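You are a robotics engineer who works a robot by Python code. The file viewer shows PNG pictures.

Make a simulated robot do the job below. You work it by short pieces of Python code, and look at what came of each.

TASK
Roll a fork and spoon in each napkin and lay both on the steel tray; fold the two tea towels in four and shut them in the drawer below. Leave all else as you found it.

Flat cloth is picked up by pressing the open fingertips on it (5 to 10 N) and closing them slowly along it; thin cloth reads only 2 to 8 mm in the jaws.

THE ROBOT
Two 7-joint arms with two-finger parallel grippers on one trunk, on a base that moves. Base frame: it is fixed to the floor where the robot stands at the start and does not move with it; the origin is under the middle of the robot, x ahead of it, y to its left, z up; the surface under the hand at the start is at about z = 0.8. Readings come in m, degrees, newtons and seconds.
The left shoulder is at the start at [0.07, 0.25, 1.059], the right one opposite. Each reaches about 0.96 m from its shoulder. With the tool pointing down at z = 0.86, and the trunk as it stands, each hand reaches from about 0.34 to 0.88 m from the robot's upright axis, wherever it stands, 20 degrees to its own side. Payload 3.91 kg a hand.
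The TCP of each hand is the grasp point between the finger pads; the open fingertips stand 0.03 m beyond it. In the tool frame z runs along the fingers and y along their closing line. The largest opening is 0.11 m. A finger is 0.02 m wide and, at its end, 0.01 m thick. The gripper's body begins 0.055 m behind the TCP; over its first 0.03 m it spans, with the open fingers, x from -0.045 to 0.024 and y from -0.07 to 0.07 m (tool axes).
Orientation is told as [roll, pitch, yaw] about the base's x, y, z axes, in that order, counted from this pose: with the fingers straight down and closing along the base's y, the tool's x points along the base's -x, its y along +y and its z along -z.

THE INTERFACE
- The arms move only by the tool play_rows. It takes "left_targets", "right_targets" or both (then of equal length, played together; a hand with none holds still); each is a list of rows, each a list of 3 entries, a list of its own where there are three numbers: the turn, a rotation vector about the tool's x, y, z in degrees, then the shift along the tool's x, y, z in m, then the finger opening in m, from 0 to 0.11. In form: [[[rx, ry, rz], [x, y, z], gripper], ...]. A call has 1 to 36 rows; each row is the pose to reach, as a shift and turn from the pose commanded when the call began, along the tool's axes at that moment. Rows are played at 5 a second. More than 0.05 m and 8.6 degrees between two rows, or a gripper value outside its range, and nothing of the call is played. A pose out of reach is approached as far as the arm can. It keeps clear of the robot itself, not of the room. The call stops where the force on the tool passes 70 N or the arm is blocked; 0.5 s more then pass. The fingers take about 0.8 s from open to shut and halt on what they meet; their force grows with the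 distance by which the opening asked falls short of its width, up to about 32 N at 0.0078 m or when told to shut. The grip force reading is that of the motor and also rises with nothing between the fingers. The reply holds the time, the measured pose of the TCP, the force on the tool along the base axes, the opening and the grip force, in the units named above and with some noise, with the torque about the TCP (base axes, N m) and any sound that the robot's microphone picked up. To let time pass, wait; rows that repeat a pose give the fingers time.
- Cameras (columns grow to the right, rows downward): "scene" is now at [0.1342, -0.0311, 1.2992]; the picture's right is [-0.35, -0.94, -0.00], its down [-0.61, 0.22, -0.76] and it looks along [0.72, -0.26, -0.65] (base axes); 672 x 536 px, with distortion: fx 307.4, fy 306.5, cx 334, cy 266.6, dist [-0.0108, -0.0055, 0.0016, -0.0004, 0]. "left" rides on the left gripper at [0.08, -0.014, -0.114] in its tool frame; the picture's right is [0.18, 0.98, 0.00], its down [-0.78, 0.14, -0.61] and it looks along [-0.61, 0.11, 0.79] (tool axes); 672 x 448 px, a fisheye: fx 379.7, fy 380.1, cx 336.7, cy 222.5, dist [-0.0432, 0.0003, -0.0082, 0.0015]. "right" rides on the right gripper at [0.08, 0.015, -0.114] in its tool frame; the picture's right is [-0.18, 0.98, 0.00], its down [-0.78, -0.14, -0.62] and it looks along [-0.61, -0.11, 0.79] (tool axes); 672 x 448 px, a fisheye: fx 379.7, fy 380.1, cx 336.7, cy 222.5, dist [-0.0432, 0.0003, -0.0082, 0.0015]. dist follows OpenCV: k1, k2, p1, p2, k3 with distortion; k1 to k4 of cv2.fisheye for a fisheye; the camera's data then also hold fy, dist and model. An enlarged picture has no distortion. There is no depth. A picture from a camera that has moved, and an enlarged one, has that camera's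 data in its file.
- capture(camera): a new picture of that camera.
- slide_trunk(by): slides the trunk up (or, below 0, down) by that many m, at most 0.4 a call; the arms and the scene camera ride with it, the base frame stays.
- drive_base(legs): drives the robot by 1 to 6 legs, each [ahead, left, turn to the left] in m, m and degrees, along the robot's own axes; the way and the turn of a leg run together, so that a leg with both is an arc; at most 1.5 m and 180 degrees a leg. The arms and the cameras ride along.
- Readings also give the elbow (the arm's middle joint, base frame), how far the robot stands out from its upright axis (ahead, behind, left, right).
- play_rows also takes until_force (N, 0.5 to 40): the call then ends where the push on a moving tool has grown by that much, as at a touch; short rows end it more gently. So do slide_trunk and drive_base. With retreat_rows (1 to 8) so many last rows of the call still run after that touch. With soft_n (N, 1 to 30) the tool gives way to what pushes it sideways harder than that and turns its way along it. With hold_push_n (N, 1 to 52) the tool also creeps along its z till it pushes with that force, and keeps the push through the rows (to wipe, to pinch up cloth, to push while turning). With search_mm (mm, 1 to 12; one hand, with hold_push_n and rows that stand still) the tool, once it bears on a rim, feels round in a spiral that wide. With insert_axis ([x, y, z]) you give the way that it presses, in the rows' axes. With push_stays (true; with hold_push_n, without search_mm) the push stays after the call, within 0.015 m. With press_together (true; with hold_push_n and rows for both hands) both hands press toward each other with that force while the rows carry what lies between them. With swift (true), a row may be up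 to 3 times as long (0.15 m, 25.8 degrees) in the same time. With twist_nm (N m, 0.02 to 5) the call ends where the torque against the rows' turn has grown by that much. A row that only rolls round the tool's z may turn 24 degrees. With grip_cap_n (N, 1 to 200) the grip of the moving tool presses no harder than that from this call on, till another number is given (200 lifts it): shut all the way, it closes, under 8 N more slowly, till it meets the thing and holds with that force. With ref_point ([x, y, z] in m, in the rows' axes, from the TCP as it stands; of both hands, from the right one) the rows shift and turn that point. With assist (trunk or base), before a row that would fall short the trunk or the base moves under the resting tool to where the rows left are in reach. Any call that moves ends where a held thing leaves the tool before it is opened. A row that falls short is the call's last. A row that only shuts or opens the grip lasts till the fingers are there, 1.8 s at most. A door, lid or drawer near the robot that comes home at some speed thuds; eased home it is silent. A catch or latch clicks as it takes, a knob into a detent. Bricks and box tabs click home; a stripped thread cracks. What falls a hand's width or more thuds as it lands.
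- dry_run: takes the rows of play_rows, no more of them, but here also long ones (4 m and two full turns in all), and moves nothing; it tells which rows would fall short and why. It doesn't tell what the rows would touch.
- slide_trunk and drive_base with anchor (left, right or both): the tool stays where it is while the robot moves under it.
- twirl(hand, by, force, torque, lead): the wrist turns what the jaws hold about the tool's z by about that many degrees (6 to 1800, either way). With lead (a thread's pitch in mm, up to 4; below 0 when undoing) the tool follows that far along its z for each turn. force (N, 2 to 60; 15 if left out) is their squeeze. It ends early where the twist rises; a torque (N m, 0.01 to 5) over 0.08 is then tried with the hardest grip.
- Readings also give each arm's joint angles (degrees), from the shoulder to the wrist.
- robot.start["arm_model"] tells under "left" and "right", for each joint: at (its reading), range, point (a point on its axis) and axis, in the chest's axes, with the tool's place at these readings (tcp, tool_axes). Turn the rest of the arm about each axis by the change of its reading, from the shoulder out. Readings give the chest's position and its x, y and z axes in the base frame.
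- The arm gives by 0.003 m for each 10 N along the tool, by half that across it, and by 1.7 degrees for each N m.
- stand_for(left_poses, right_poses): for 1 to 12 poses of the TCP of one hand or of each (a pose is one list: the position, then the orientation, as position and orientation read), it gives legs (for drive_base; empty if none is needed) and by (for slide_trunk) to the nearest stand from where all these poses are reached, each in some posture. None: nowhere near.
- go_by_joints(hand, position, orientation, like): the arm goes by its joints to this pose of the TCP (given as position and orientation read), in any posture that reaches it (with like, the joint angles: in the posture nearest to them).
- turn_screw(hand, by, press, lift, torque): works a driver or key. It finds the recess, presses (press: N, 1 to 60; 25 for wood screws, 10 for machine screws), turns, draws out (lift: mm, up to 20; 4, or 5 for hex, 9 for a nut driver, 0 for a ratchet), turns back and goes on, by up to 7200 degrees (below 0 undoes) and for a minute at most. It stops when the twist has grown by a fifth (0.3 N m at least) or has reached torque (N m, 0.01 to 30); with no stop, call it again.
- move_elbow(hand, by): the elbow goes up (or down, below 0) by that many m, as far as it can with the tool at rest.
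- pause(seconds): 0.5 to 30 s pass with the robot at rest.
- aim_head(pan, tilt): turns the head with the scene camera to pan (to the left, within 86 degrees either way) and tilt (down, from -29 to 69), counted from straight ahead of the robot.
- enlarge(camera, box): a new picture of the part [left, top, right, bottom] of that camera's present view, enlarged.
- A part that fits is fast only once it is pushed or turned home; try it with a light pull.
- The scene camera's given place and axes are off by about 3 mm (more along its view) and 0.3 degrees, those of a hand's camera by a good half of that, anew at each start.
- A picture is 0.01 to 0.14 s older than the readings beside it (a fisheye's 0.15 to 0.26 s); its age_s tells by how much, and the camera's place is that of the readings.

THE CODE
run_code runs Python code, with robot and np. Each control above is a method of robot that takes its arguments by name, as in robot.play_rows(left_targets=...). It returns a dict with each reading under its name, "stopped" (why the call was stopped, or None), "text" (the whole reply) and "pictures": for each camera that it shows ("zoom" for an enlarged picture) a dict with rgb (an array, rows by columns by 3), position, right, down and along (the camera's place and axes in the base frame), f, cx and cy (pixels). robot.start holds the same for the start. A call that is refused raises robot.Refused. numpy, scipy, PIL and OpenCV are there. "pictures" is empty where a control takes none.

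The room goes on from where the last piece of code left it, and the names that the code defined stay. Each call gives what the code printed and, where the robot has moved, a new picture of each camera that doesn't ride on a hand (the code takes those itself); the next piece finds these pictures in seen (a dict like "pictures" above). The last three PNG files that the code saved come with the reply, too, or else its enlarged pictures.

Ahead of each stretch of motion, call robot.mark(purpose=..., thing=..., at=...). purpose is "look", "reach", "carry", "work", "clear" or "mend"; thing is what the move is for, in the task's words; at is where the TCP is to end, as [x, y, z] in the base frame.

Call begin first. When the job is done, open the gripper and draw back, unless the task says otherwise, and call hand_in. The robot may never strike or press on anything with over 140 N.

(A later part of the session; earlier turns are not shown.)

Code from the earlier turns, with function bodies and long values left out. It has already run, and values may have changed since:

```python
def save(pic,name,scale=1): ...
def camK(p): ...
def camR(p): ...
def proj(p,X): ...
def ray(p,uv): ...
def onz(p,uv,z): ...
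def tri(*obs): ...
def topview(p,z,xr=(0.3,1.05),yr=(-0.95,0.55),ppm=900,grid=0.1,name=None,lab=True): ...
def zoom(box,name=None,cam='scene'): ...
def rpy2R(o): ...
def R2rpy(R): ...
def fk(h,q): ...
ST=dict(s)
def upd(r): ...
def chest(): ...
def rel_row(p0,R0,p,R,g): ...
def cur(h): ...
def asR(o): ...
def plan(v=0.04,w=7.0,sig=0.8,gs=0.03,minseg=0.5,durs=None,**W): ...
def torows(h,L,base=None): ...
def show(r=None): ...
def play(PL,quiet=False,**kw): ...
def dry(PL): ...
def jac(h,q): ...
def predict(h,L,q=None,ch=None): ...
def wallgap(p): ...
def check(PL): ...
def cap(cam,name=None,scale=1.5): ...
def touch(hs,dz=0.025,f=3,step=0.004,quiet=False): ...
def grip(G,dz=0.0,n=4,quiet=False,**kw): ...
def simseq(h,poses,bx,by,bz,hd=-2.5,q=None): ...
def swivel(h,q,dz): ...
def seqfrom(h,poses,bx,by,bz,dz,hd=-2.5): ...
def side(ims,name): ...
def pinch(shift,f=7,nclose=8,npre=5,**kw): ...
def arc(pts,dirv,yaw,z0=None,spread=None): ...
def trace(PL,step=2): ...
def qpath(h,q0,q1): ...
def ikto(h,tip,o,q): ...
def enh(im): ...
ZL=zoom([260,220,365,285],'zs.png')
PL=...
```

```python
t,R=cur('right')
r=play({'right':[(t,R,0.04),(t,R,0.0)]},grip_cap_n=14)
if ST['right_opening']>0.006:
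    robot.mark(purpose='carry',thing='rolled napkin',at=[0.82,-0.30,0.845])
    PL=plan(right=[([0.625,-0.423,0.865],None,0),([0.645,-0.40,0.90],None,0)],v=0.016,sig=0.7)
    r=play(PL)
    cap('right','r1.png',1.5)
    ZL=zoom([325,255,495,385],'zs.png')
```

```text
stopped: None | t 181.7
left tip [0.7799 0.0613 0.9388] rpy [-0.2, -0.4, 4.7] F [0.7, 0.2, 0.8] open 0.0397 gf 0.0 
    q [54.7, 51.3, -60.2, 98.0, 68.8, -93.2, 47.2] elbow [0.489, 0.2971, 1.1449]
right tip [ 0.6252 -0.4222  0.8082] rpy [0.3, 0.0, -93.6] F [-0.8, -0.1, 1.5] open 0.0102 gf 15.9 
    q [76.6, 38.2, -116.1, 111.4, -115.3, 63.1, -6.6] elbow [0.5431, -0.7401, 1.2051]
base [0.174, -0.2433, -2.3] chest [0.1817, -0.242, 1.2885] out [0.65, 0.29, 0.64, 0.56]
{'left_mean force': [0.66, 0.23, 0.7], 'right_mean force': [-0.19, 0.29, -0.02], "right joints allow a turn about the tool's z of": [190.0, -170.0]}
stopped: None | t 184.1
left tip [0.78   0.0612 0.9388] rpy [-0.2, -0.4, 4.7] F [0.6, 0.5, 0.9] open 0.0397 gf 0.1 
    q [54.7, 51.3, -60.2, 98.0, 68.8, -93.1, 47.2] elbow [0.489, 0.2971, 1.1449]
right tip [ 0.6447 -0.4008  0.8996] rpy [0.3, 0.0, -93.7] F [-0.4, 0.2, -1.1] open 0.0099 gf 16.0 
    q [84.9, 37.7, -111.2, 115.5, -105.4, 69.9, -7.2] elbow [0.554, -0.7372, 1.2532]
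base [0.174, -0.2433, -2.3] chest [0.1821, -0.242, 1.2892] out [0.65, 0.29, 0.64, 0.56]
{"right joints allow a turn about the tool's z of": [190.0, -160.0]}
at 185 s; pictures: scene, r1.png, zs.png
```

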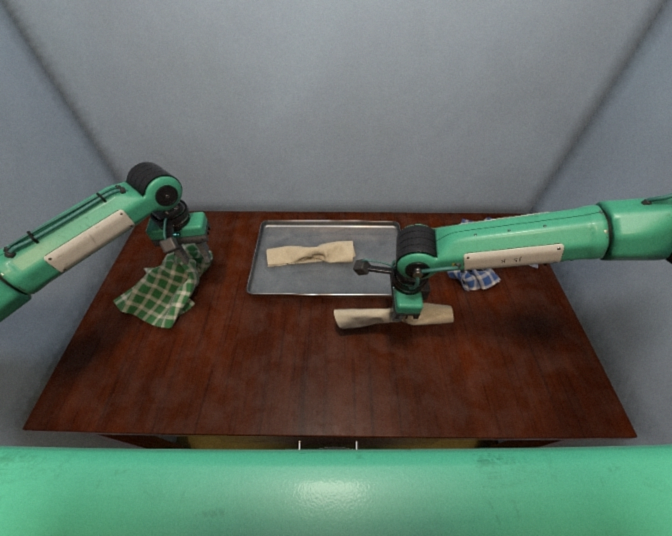

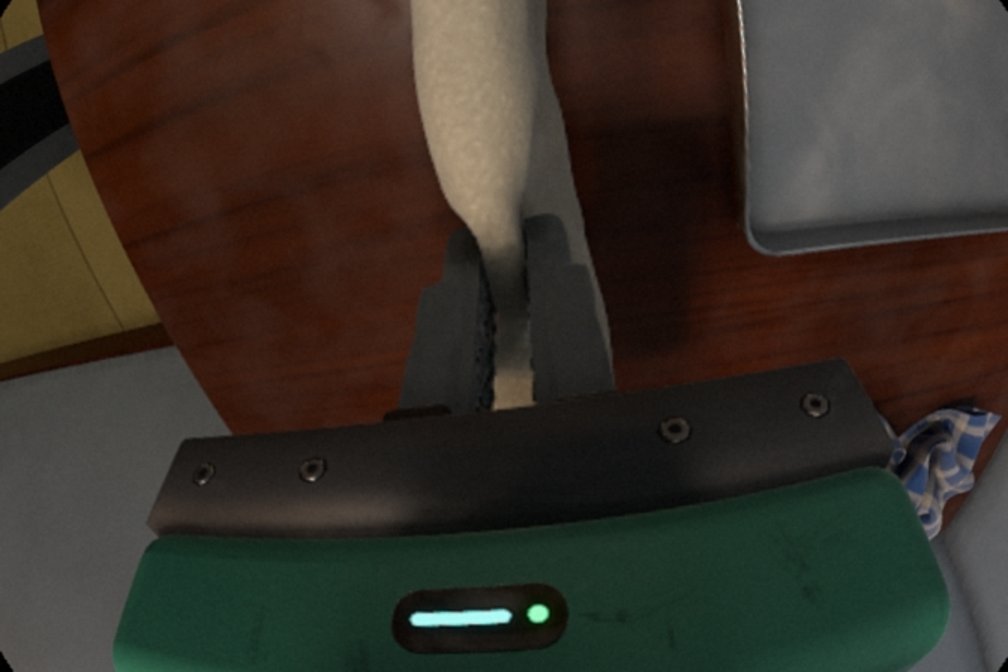

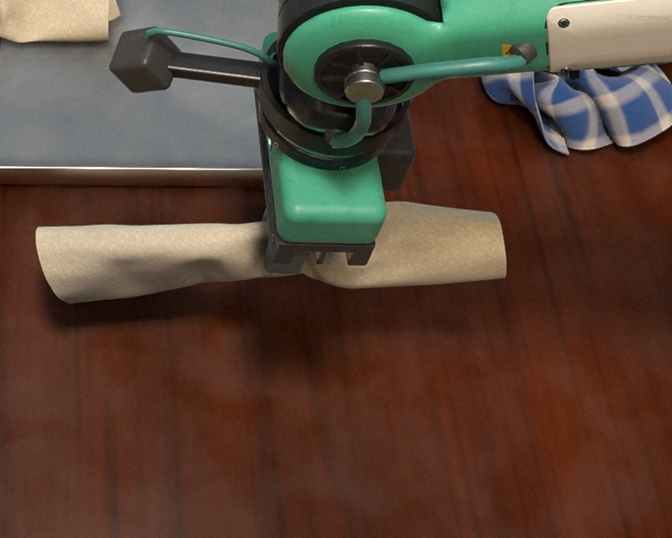

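```python
PL=plan(right=[([0.69,-0.31,0.89],[0,0,-92.5],0),([0.735,-0.297,0.868],[0,0,-92],0),([0.78,-0.297,0.856],None,0),([0.825,-0.298,0.846],None,0),([0.836,-0.298,0.838],None,0)],v=[0.03,0.022,0.018,0.016,0.012],sig=0.7)
check(PL)
r=play(PL)
cap('right','r1.png',1.5)
ZL=zoom([265,225,415,315],'zs.png')
topview(ZL,0.808,xr=(0.73,0.98),yr=(-0.5,-0.1),ppm=2600,grid=0.02,name='t0.png');
```

```text
right 15 rows; end q [  77.   11. -106.   65.  -94.   68.  -33.] elbow [ 0.621 -0.566  1.197] min wall gap (centre) 0.189 err 0.0001
every row is in reach
stopped: None | t 188.3
left tip [0.78   0.0618 0.9386] rpy [-0.2, -0.4, 4.7] F [0.6, 0.4, 1.0] open 0.0397 gf 0.0 
    q [54.7, 51.4, -60.2, 98.1, 68.8, -93.1, 47.3] elbow [0.4882, 0.298, 1.1448]
right tip [ 0.8356 -0.2965  0.8372] rpy [-0.3, 0.1, -91.8] F [-0.1, 0.4, -1.0] open 0.0099 gf 16.4 
    q [77.2, 11.4, -105.5, 66.3, -94.5, 68.5, -33.0] elbow [0.62, -0.5701, 1.1959]
base [0.174, -0.2433, -2.3] chest [0.1828, -0.2411, 1.2887] out [0.71, 0.29, 0.64, 0.39]
{"right joints allow a turn about the tool's z of": [200.0, -130.0]}
at 188 s; pictures: scene, r1.png, zs.png, t0.png
```

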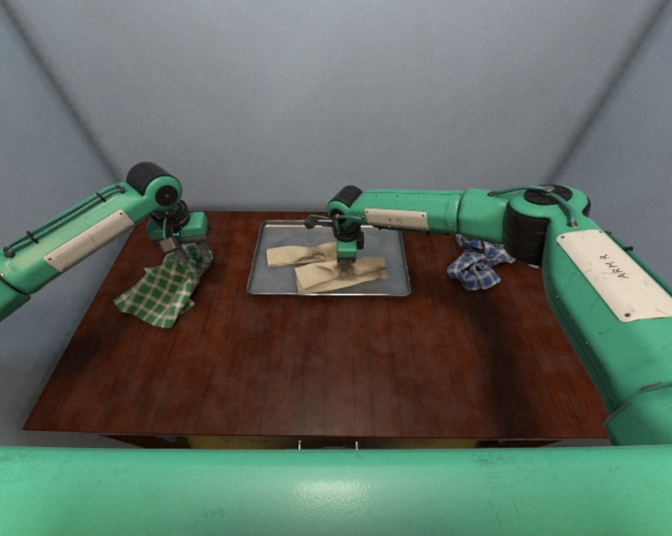

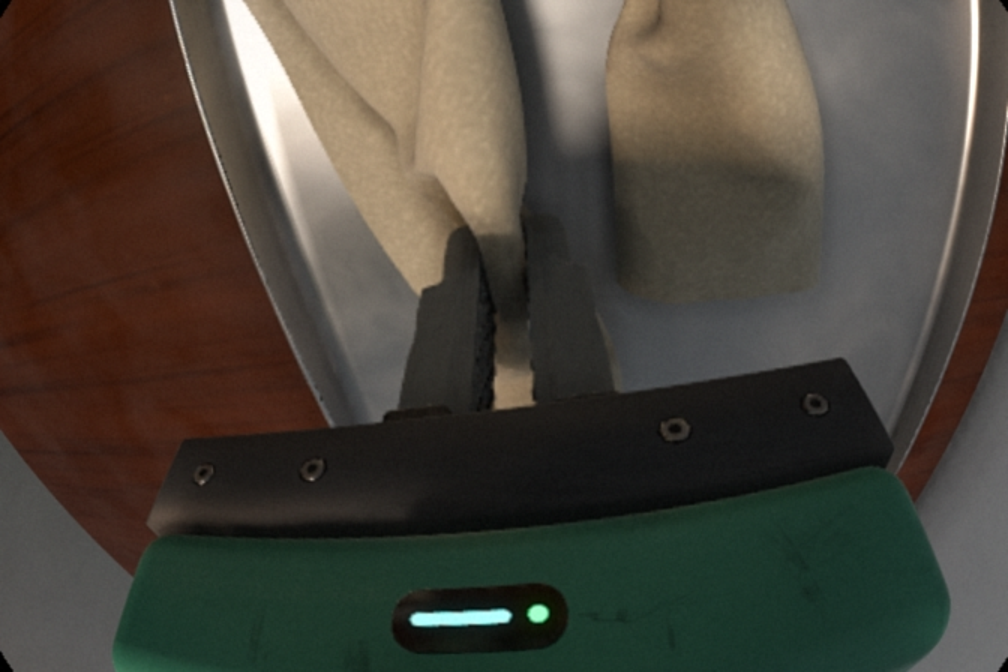

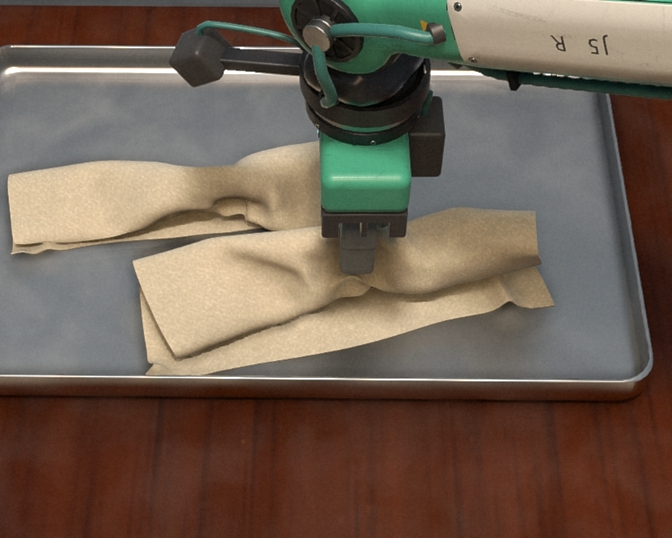

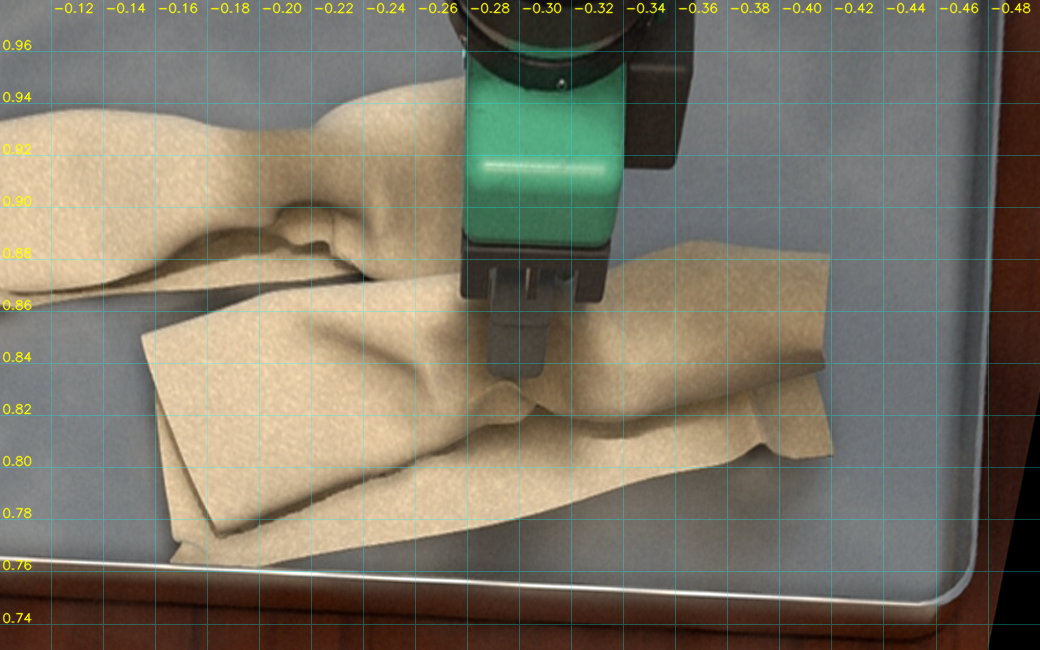

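```python
PL=plan(right=[([0.82,-0.298,0.834],[0,0,-91],0),([0.816,-0.298,0.828],[0,0,-90.5],0)],v=0.01,sig=0.5)
r=play(PL,quiet=True)
r=touch(['right'],0.018,1.5,0.003)
cap('right','r1.png',1.5)
ZL=zoom([265,225,415,315],'zs.png')
topview(ZL,0.808,xr=(0.73,0.98),yr=(-0.5,-0.1),ppm=2600,grid=0.02,name='t0.png');
```

```text
stopped: stopped in row 3 (right hand): the force on the tool changed by as much as was asked; the commanded pose now lies on the row's line, as far along as the tool got | t 190.7
left tip [0.7802 0.0616 0.9384] rpy [-0.2, -0.4, 4.7] F [0.7, 0.3, 1.0] open 0.0397 gf 0.0 
    q [54.7, 51.3, -60.2, 98.1, 68.8, -93.1, 47.3] elbow [0.489, 0.298, 1.145]
right tip [ 0.8165 -0.2991  0.8263] rpy [-0.1, 0.1, -90.6] F [-0.2, 0.3, -0.3] open 0.0099 gf 16.3 
    q [76.7, 13.0, -106.5, 70.4, -96.4, 67.3, -30.9] elbow [0.6172, -0.58, 1.1931]
base [0.174, -0.2433, -2.3] chest [0.1829, -0.2411, 1.2887] out [0.7, 0.29, 0.64, 0.4]
{"right joints allow a turn about the tool's z of": [200.0, -140.0], 'stopped in row 3 (right hand)': "the force on the tool changed by as much as was asked; the commanded pose now lies on the row's line, as far along as the tool got"}
at 191 s; pictures: scene, r1.png, zs.png, t0.png
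```

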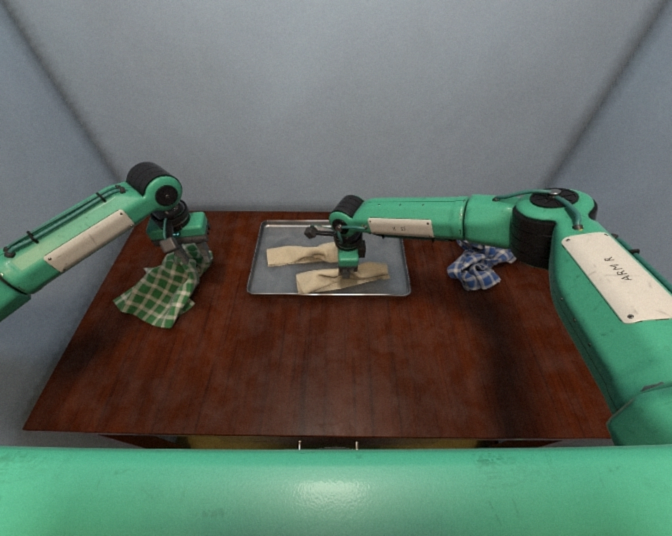

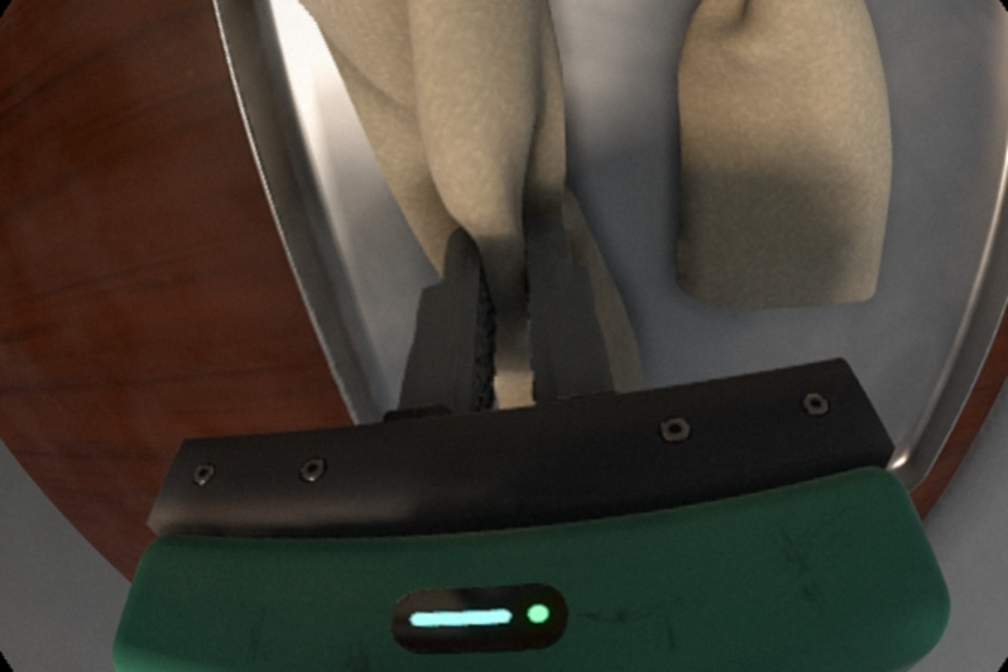

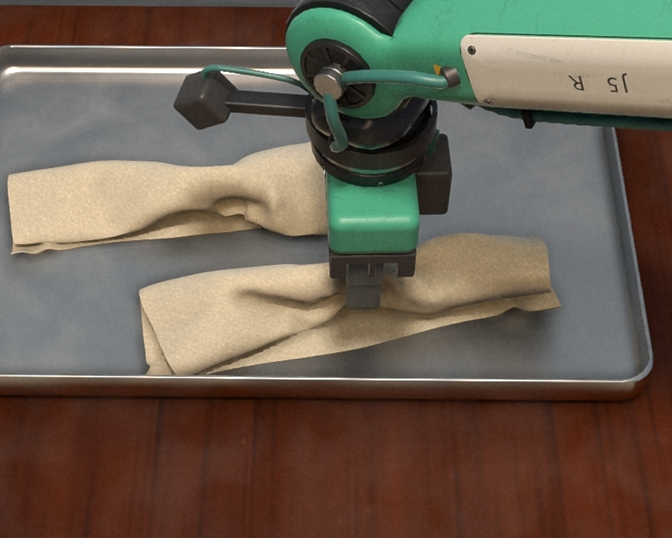

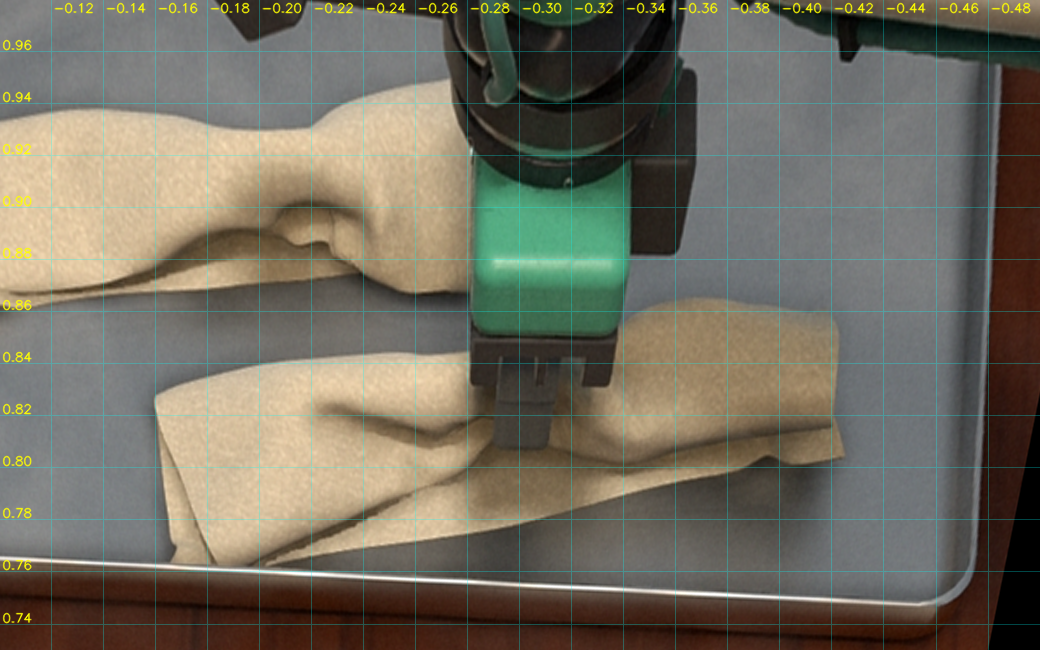

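```python
robot.mark(purpose='clear',thing='rolled napkin',at=[0.74,-0.52,0.99])
r=grip({'right':0.04},n=2,quiet=True)
PL=plan(right=[([0.816,-0.30,0.88],None,0.045),([0.79,-0.38,0.93],[0,0,-72],0.045),([0.745,-0.53,0.96],[0,0,-25],0.04)],v=0.04,w=8,sig=0.7)
check(PL)
r=play(PL)
ZL=zoom([245,215,415,315],'zs.png')
topview(ZL,0.81,xr=(0.73,0.98),yr=(-0.5,-0.02),ppm=2300,grid=0.02,name='t0.png');
Zg=zoom([100,220,230,340],'zg.png')
```

```text
right 12 rows; end q [  91.   49. -107.  102.  -93.   73. -104.] elbow [ 0.505 -0.792  1.287] min wall gap (centre) 0.125 err 0.0001
every row is in reach
stopped: None | t 194.9
left tip [0.7799 0.0609 0.9388] rpy [-0.2, -0.4, 4.7] F [0.7, 0.2, 0.8] open 0.0397 gf 0.1 
    q [54.6, 51.3, -60.2, 98.0, 68.8, -93.0, 47.2] elbow [0.4889, 0.2968, 1.1451]
right tip [ 0.7446 -0.5292  0.9589] rpy [0.3, -0.3, -24.8] F [-0.1, 0.3, -0.3] open 0.04 gf 0.1 
    q [90.3, 49.2, -106.7, 102.4, -93.9, 73.4, -103.5] elbow [0.502, -0.7951, 1.2849]
base [0.174, -0.2433, -2.3] chest [0.1821, -0.2425, 1.2896] out [0.65, 0.29, 0.64, 0.62]
{"right joints allow a turn about the tool's z of": [270.0, -60.0]}
at 195 s; pictures: scene, zs.png, t0.png, zg.png
```

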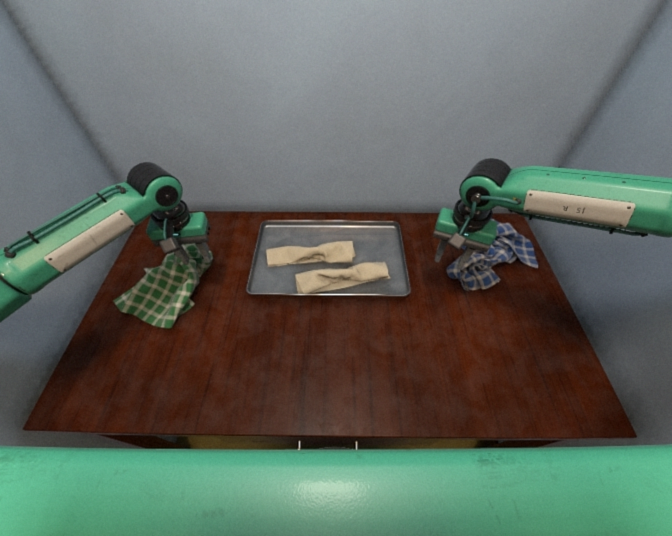

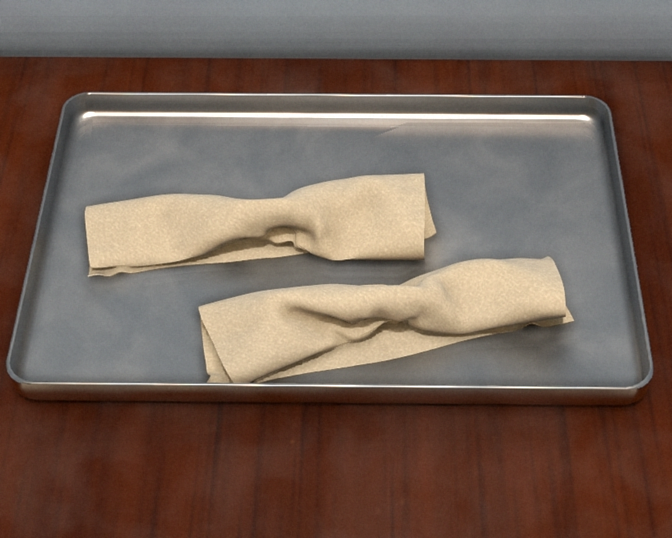

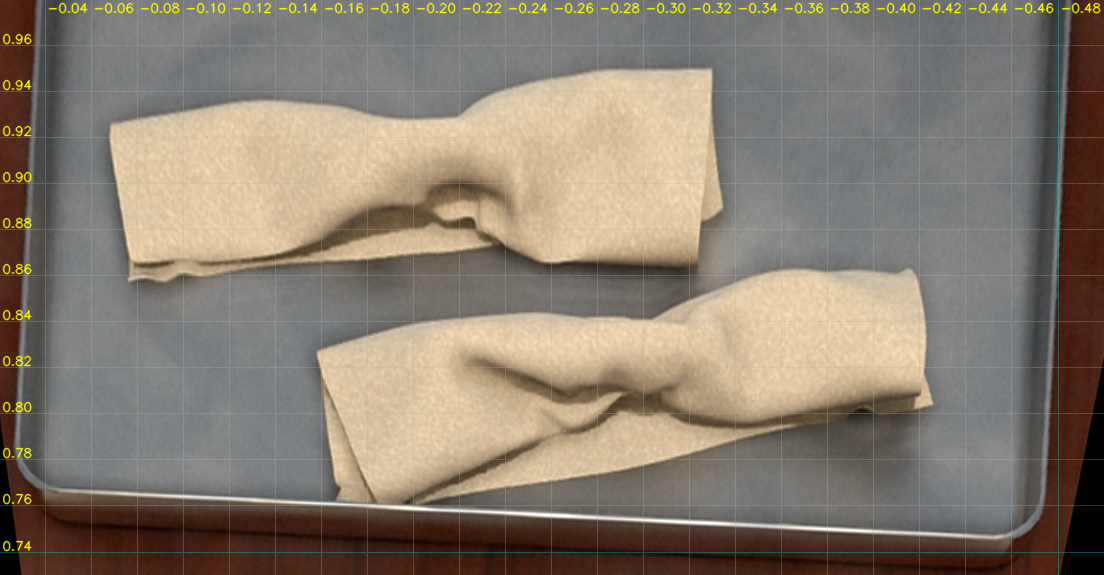

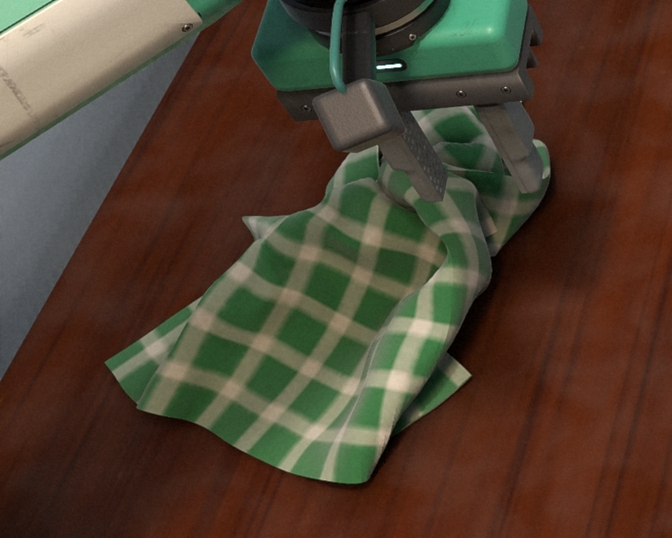

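```python
L1=cap('left','l1.png',1.5);R1=cap('right','r1.png',1.5)
Zg2=zoom([105,265,205,335],'zg.png')
```

```text
at 195 s; pictures: l1.png, r1.png, zg.png
```

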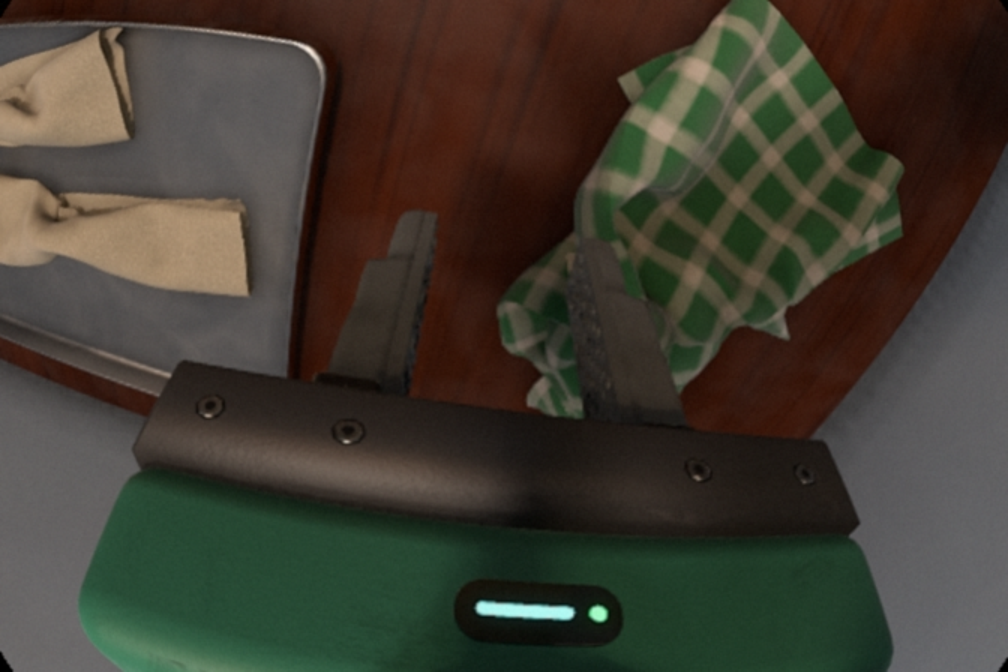

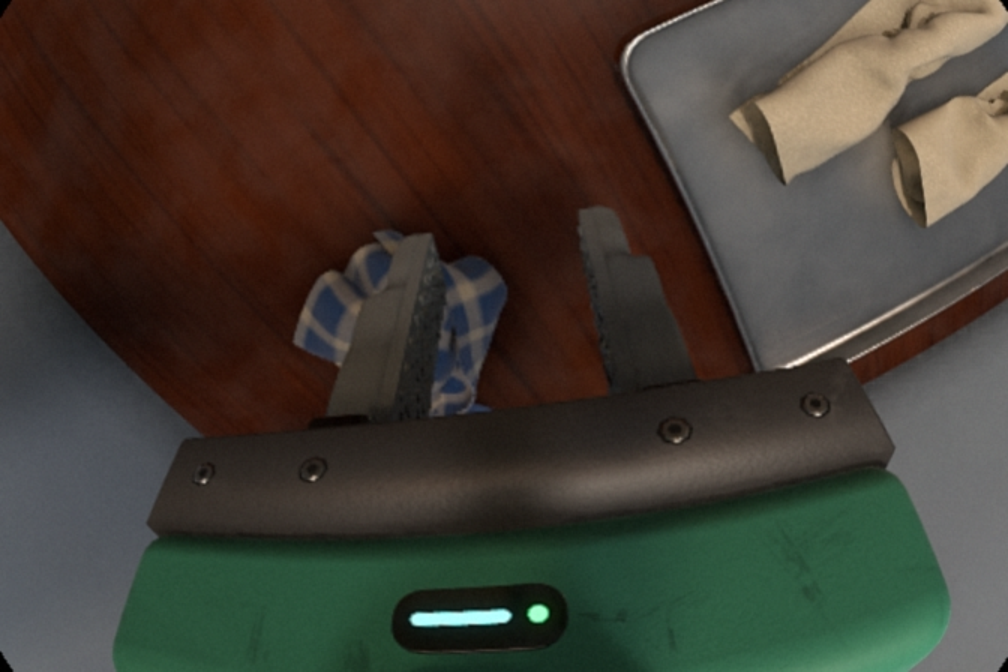

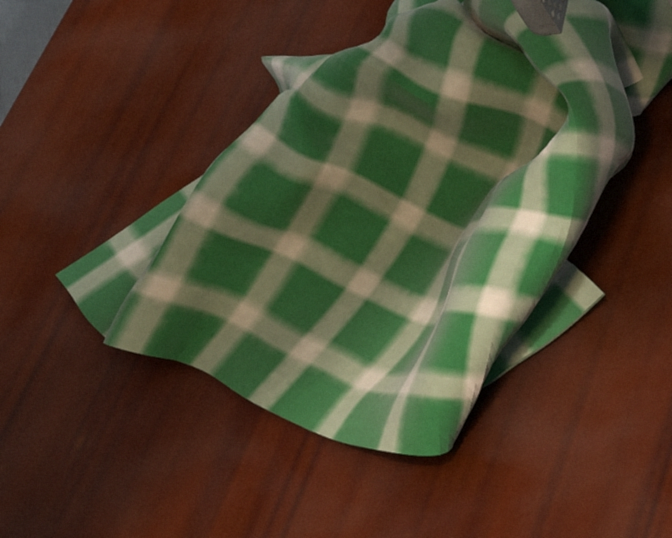

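```python
a=zoom([395,0,520,110],None,'left');b=zoom([175,290,210,325]);side([a['rgb'],b['rgb']],'zl.png')
a=zoom([480,70,620,240],None,'left');b=zoom([108,280,148,320]);side([a['rgb'],b['rgb']],'zl2.png')
ta=topview(L1,0.80,xr=(0.66,1.0),yr=(0.07,0.37),ppm=2200,grid=0.02)
tb=topview(Zg,0.802,xr=(0.66,1.0),yr=(0.07,0.37),ppm=2200,grid=0.02)
side([ta,tb],'t0.png')
```

```text
at 195 s; pictures: zl.png, zl2.png, t0.png
```

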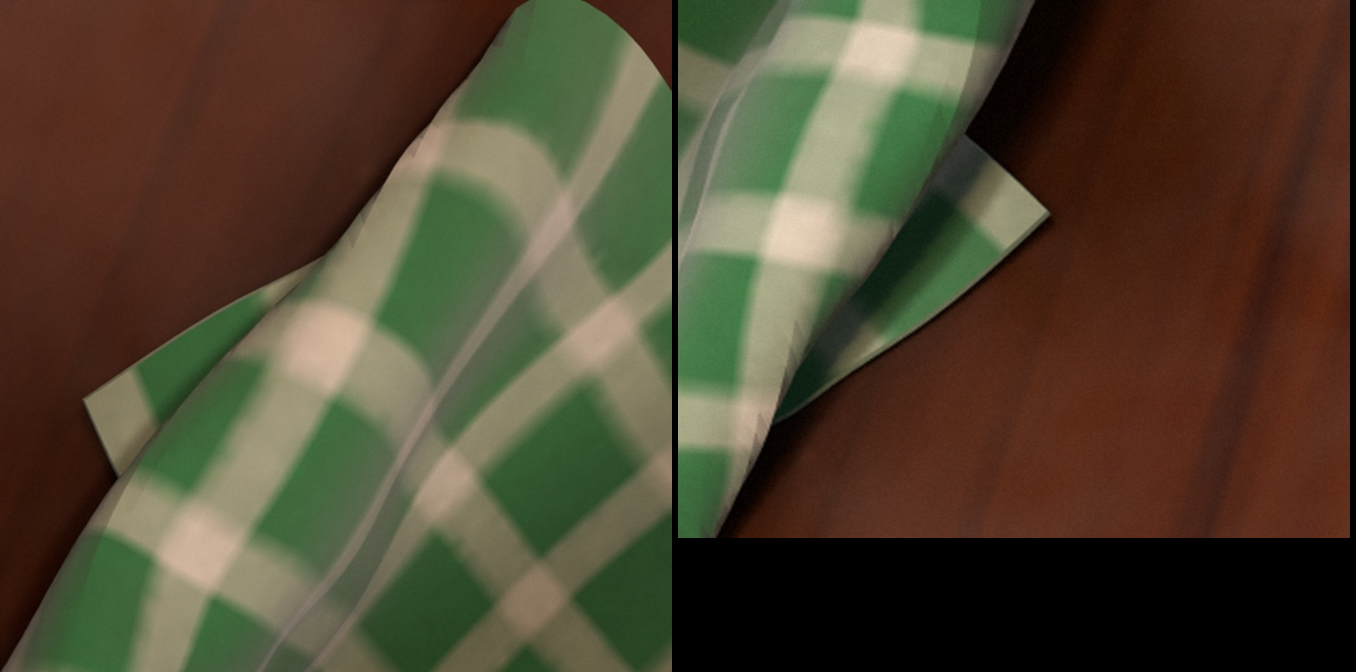

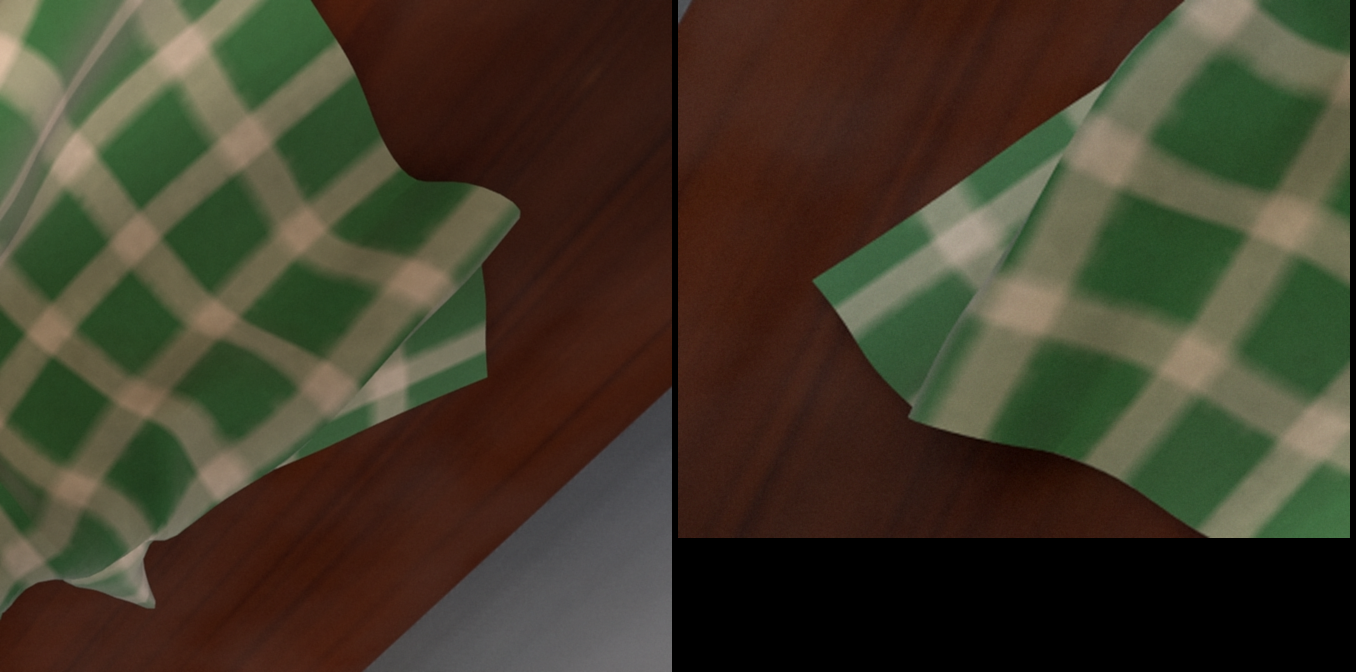

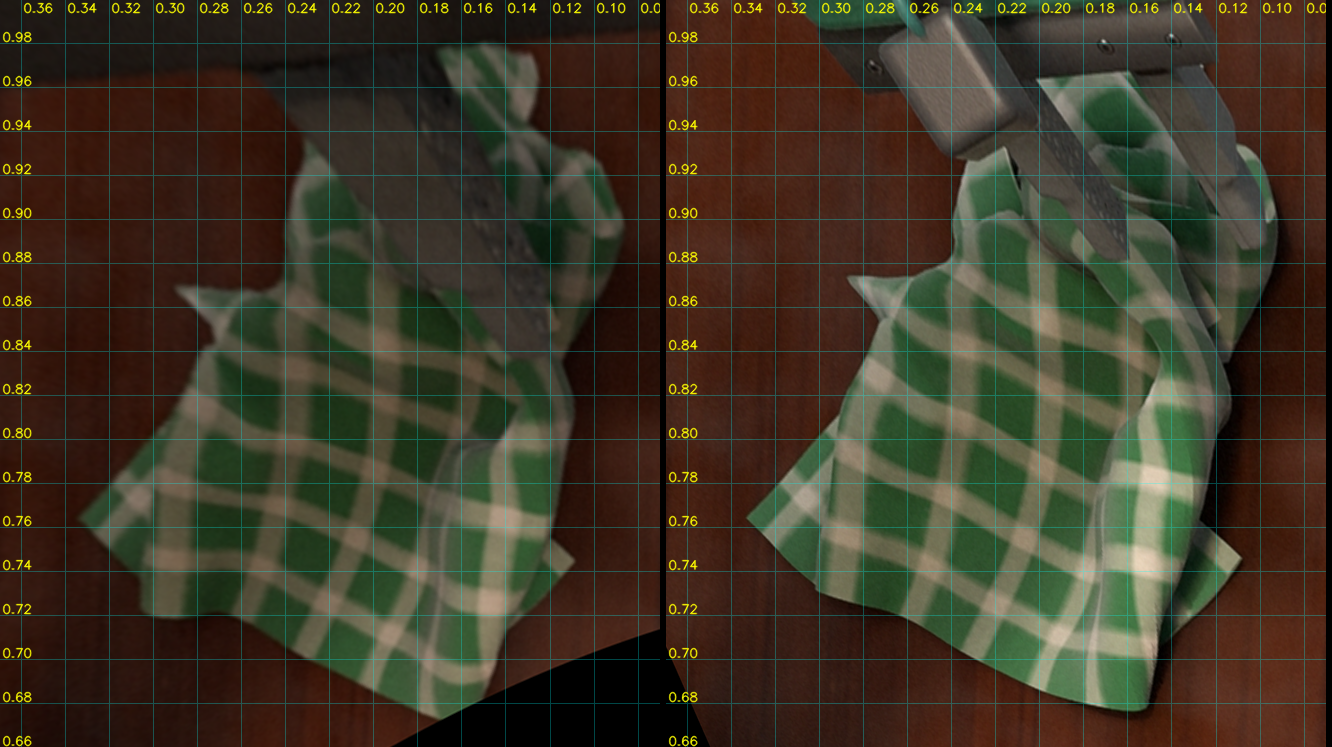

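```python
robot.mark(purpose='reach',thing='green tea towel',at=[0.767,0.311,0.83])
r=upd(robot.drive_base(legs=[[0,0,20]],anchor='left'));show(r)
if not r['stopped']:
    PL=plan(left=[([0.77,0.28,0.90],[0,0,75],0.032),([0.767,0.311,0.84],[0,0,88],0.03)],v=0.04,w=8,sig=0.7)
    check(PL)
```

```text
stopped: None | t 198.4
left tip [0.7815 0.0579 0.9388] rpy [-0.3, -0.3, 4.7] F [0.3, 0.7, 0.7] open 0.0397 gf 0.2 
    q [63.8, 21.5, -67.2, 78.6, 63.5, -95.8, 37.7] elbow [0.456, 0.244, 1.1288]
right tip [ 0.8086 -0.3209  0.9588] rpy [0.3, -0.3, -5.1] F [-0.1, 0.1, -0.2] open 0.04 gf 0.1 
    q [90.3, 49.2, -106.6, 102.6, -93.9, 73.5, -103.4] elbow [0.67, -0.6529, 1.285]
base [0.1753, -0.2454, 17.7] chest [0.1826, -0.2417, 1.289] out [0.72, 0.29, 0.46, 0.62]
left 13 rows; end q [ 56.  30. -55.  54.  58. -85.  87.] elbow [0.4   0.287 1.102] min wall gap (centre) 0.138 err 0.0001
every row is in reach
at 198 s; pictures: scene
```

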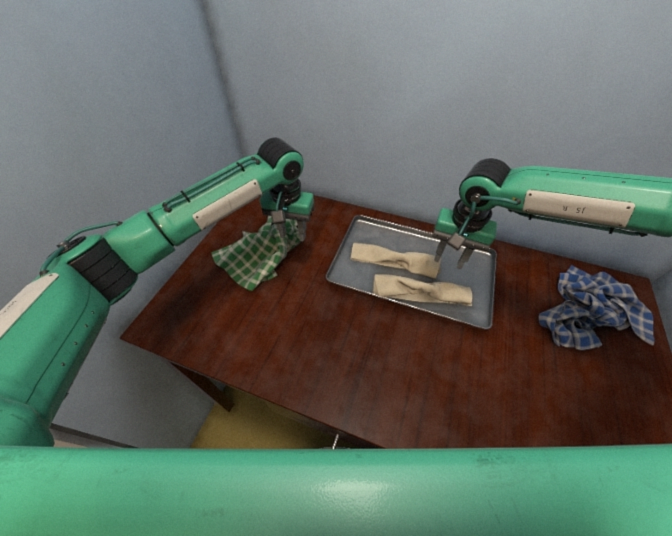

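```python
Zb1=zoom([525,250,665,360],'zb.png')
r=play(PL)
L1=cap('left','l1.png',1.5)
Zg=zoom([195,205,315,305],None)
ta=topview(L1,0.799,xr=(0.68,0.86),yr=(0.22,0.40),ppm=3300,grid=0.02)
tb=topview(Zg,0.802,xr=(0.68,0.86),yr=(0.22,0.40),ppm=3300,grid=0.02)
side([ta,tb],'t0.png')
```

```text
stopped: None | t 201.7
left tip [0.7672 0.3115 0.8394] rpy [0.0, 0.1, 87.9] F [0.1, 0.5, 1.0] open 0.0307 gf 0.1 
    q [55.5, 30.5, -53.8, 55.3, 56.8, -85.9, 86.9] elbow [0.3951, 0.2868, 1.099]
right tip [ 0.8084 -0.3201  0.959 ] rpy [0.3, -0.3, -5.1] F [-0.1, 0.2, -0.1] open 0.04 gf 0.1 
    q [90.3, 49.2, -106.6, 102.6, -93.9, 73.5, -103.4] elbow [0.67, -0.6529, 1.285]
base [0.1753, -0.2454, 17.7] chest [0.1825, -0.2408, 1.289] out [0.79, 0.29, 0.52, 0.62]
{"left joints allow a turn about the tool's z of": [260.0, -90.0]}
at 202 s; pictures: scene, zb.png, l1.png, t0.png
```

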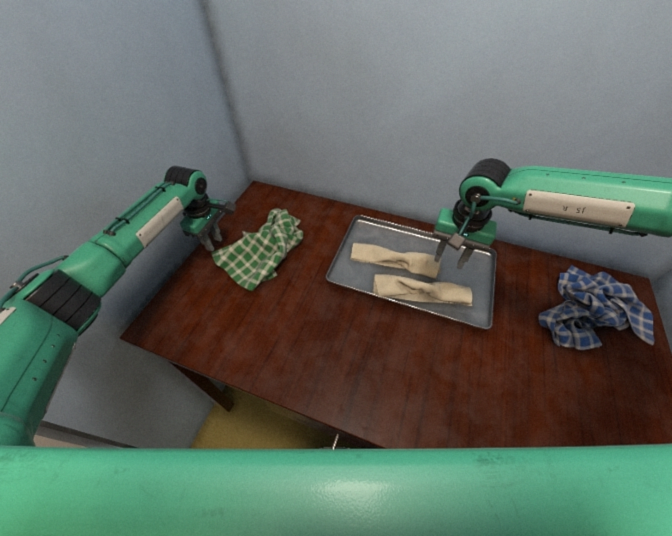

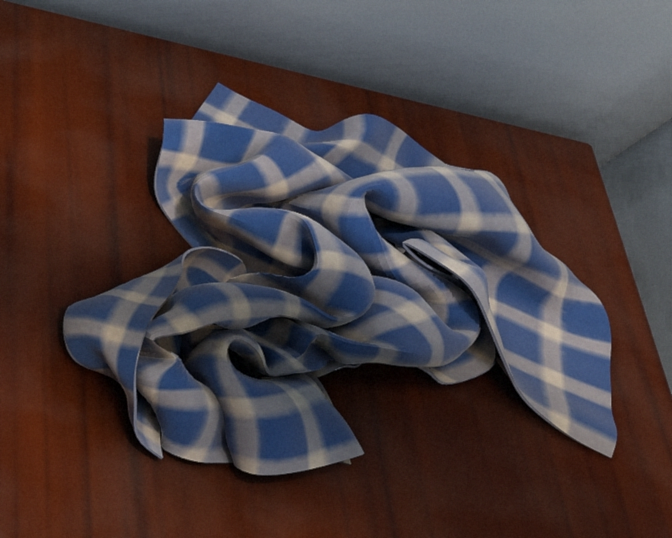

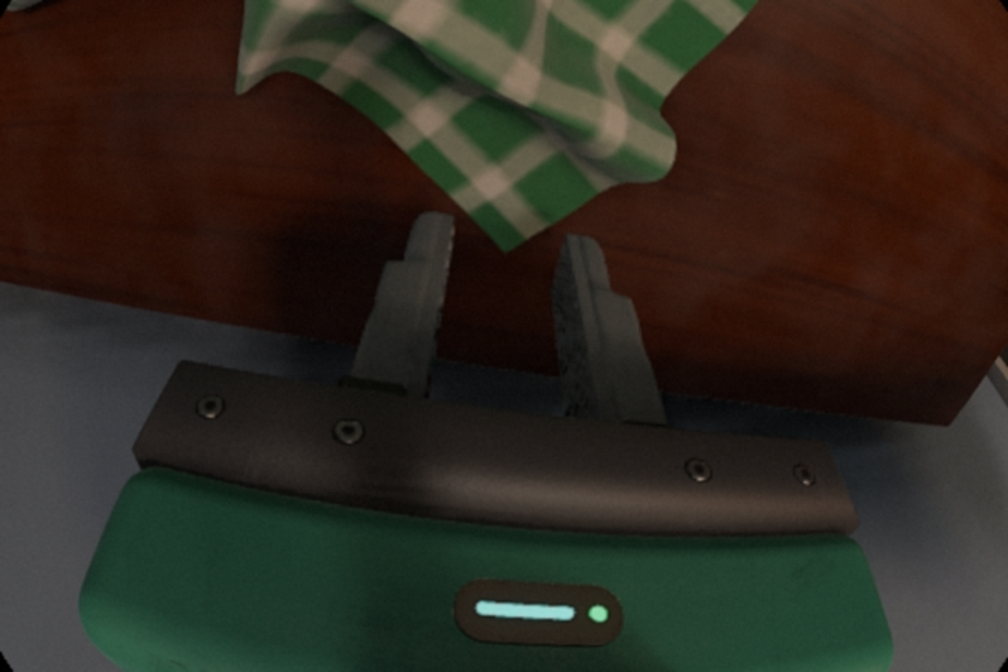

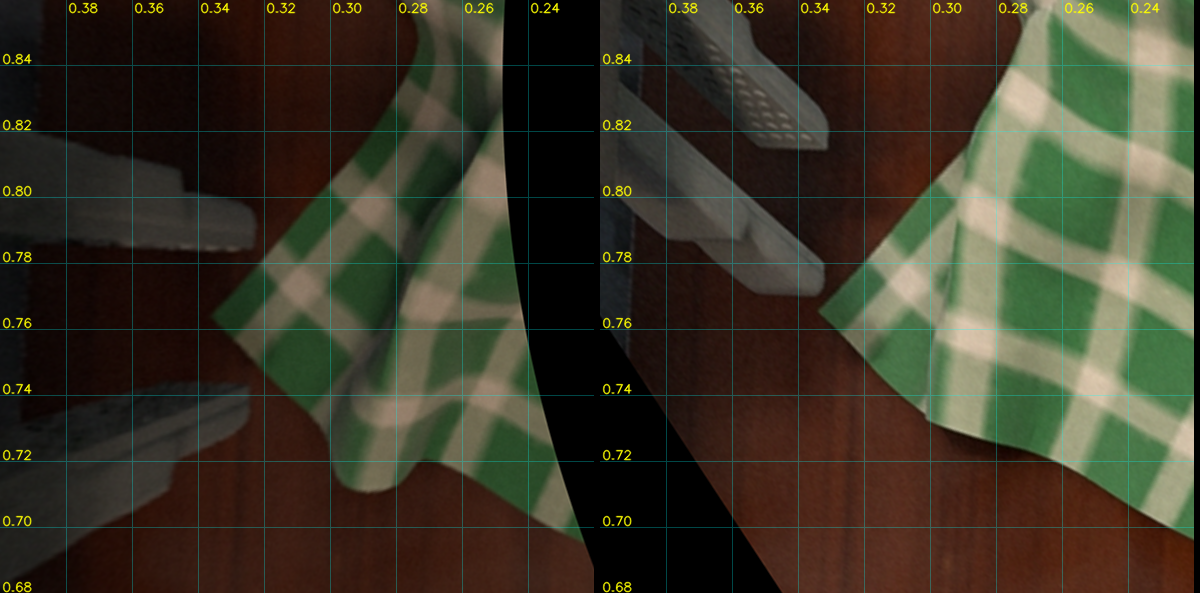

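```python
PL=plan(left=[([0.766,0.311,0.8025],[0,0,88],0.03)],v=0.015,sig=0.5)
r=play(PL,quiet=True)
r=pinch({'left':[0,0,0]},nclose=6,npre=4,grip_cap_n=200)
zoom([260,60,420,230],'zl.png','left')
if ST['left_opening']>0.0012:
    robot.mark(purpose='work',thing='green tea towel',at=[0.76,0.31,1.06])
    PL=plan(left=[([0.764,0.313,0.90],None,0),([0.76,0.313,1.03],None,0)],v=0.03,sig=0.7)
    check(PL)
    r=play(PL)
    cap('left','l1.png',1.5)
    Zg=zoom([150,150,330,320],'zg.png')
```

```text
stopped: None | t 205.6
left tip [0.7666 0.3102 0.7976] rpy [-0.1, 0.2, 88.1] F [0.7, 0.6, 6.8] open 0.0 gf 24.7 
    q [54.3, 28.4, -55.7, 50.0, 57.0, -80.8, 85.1] elbow [0.3998, 0.2749, 1.0891]
right tip [ 0.8082 -0.3205  0.9591] rpy [0.3, -0.3, -5.1] F [-0.3, 0.5, -0.5] open 0.04 gf 0.1 
    q [90.3, 49.2, -106.6, 102.5, -93.8, 73.5, -103.5] elbow [0.67, -0.6529, 1.285]
base [0.1753, -0.2454, 17.7] chest [0.1818, -0.2416, 1.289] out [0.79, 0.29, 0.51, 0.62]
{'left_mean force': [0.42, 0.49, 5.52], 'right_mean force': [-0.29, 0.35, -0.4], "left joints allow a turn about the tool's z of": [260.0, -90.0]}
at 206 s; pictures: scene, zl.png
```

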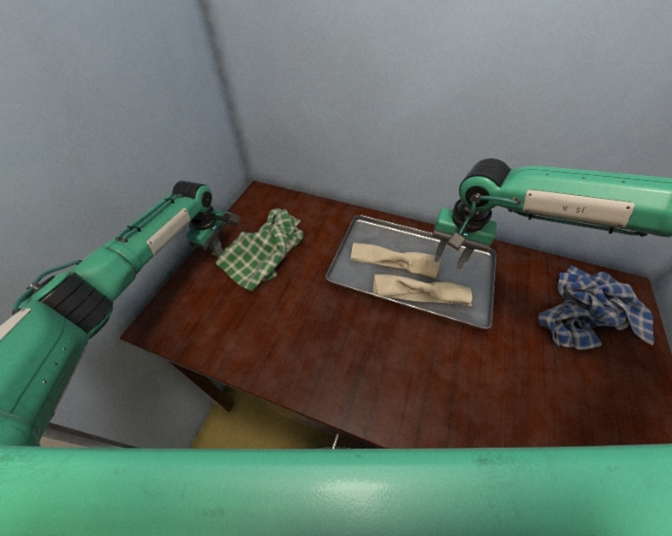

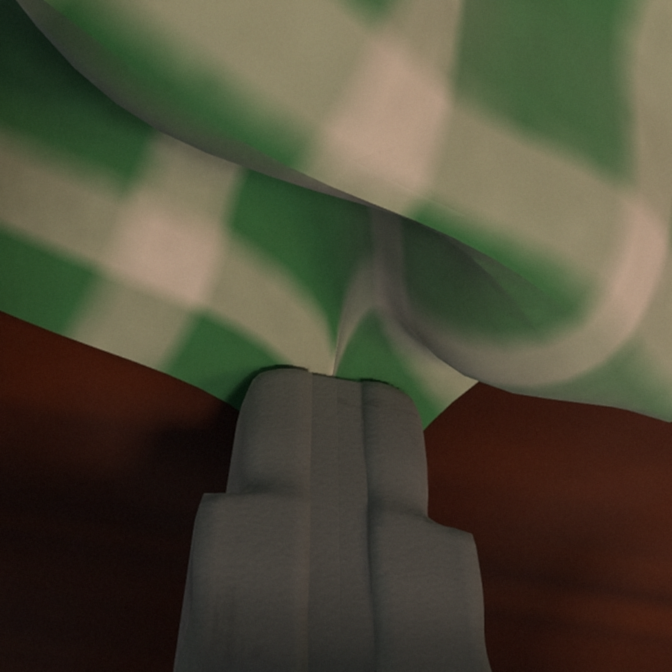

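```python
robot.mark(purpose='work',thing='green tea towel',at=[0.76,0.31,1.06])
PL=plan(left=[([0.765,0.312,0.845],None,0)],v=0.02,sig=0.6)
r=play(PL)
zoom([200,0,480,260],'zl.png','left')
Zg=zoom([175,185,315,305],'zg.png')
```

```text
stopped: None | t 207.8
left tip [0.7649 0.3118 0.8407] rpy [0.1, 0.2, 88.1] F [0.2, 0.4, 0.8] open 0.0 gf 24.5 
    q [55.6, 31.0, -54.4, 56.0, 57.5, -85.9, 87.4] elbow [0.3919, 0.29, 1.1]
right tip [ 0.8084 -0.3201  0.959 ] rpy [0.3, -0.3, -5.1] F [-0.3, 0.1, -0.2] open 0.04 gf 0.0 
    q [90.3, 49.2, -106.6, 102.6, -93.8, 73.5, -103.4] elbow [0.67, -0.6529, 1.285]
base [0.1753, -0.2454, 17.7] chest [0.1824, -0.2411, 1.2889] out [0.79, 0.29, 0.52, 0.62]
{"left joints allow a turn about the tool's z of": [260.0, -90.0]}
at 208 s; pictures: scene, zl.png, zg.png
```

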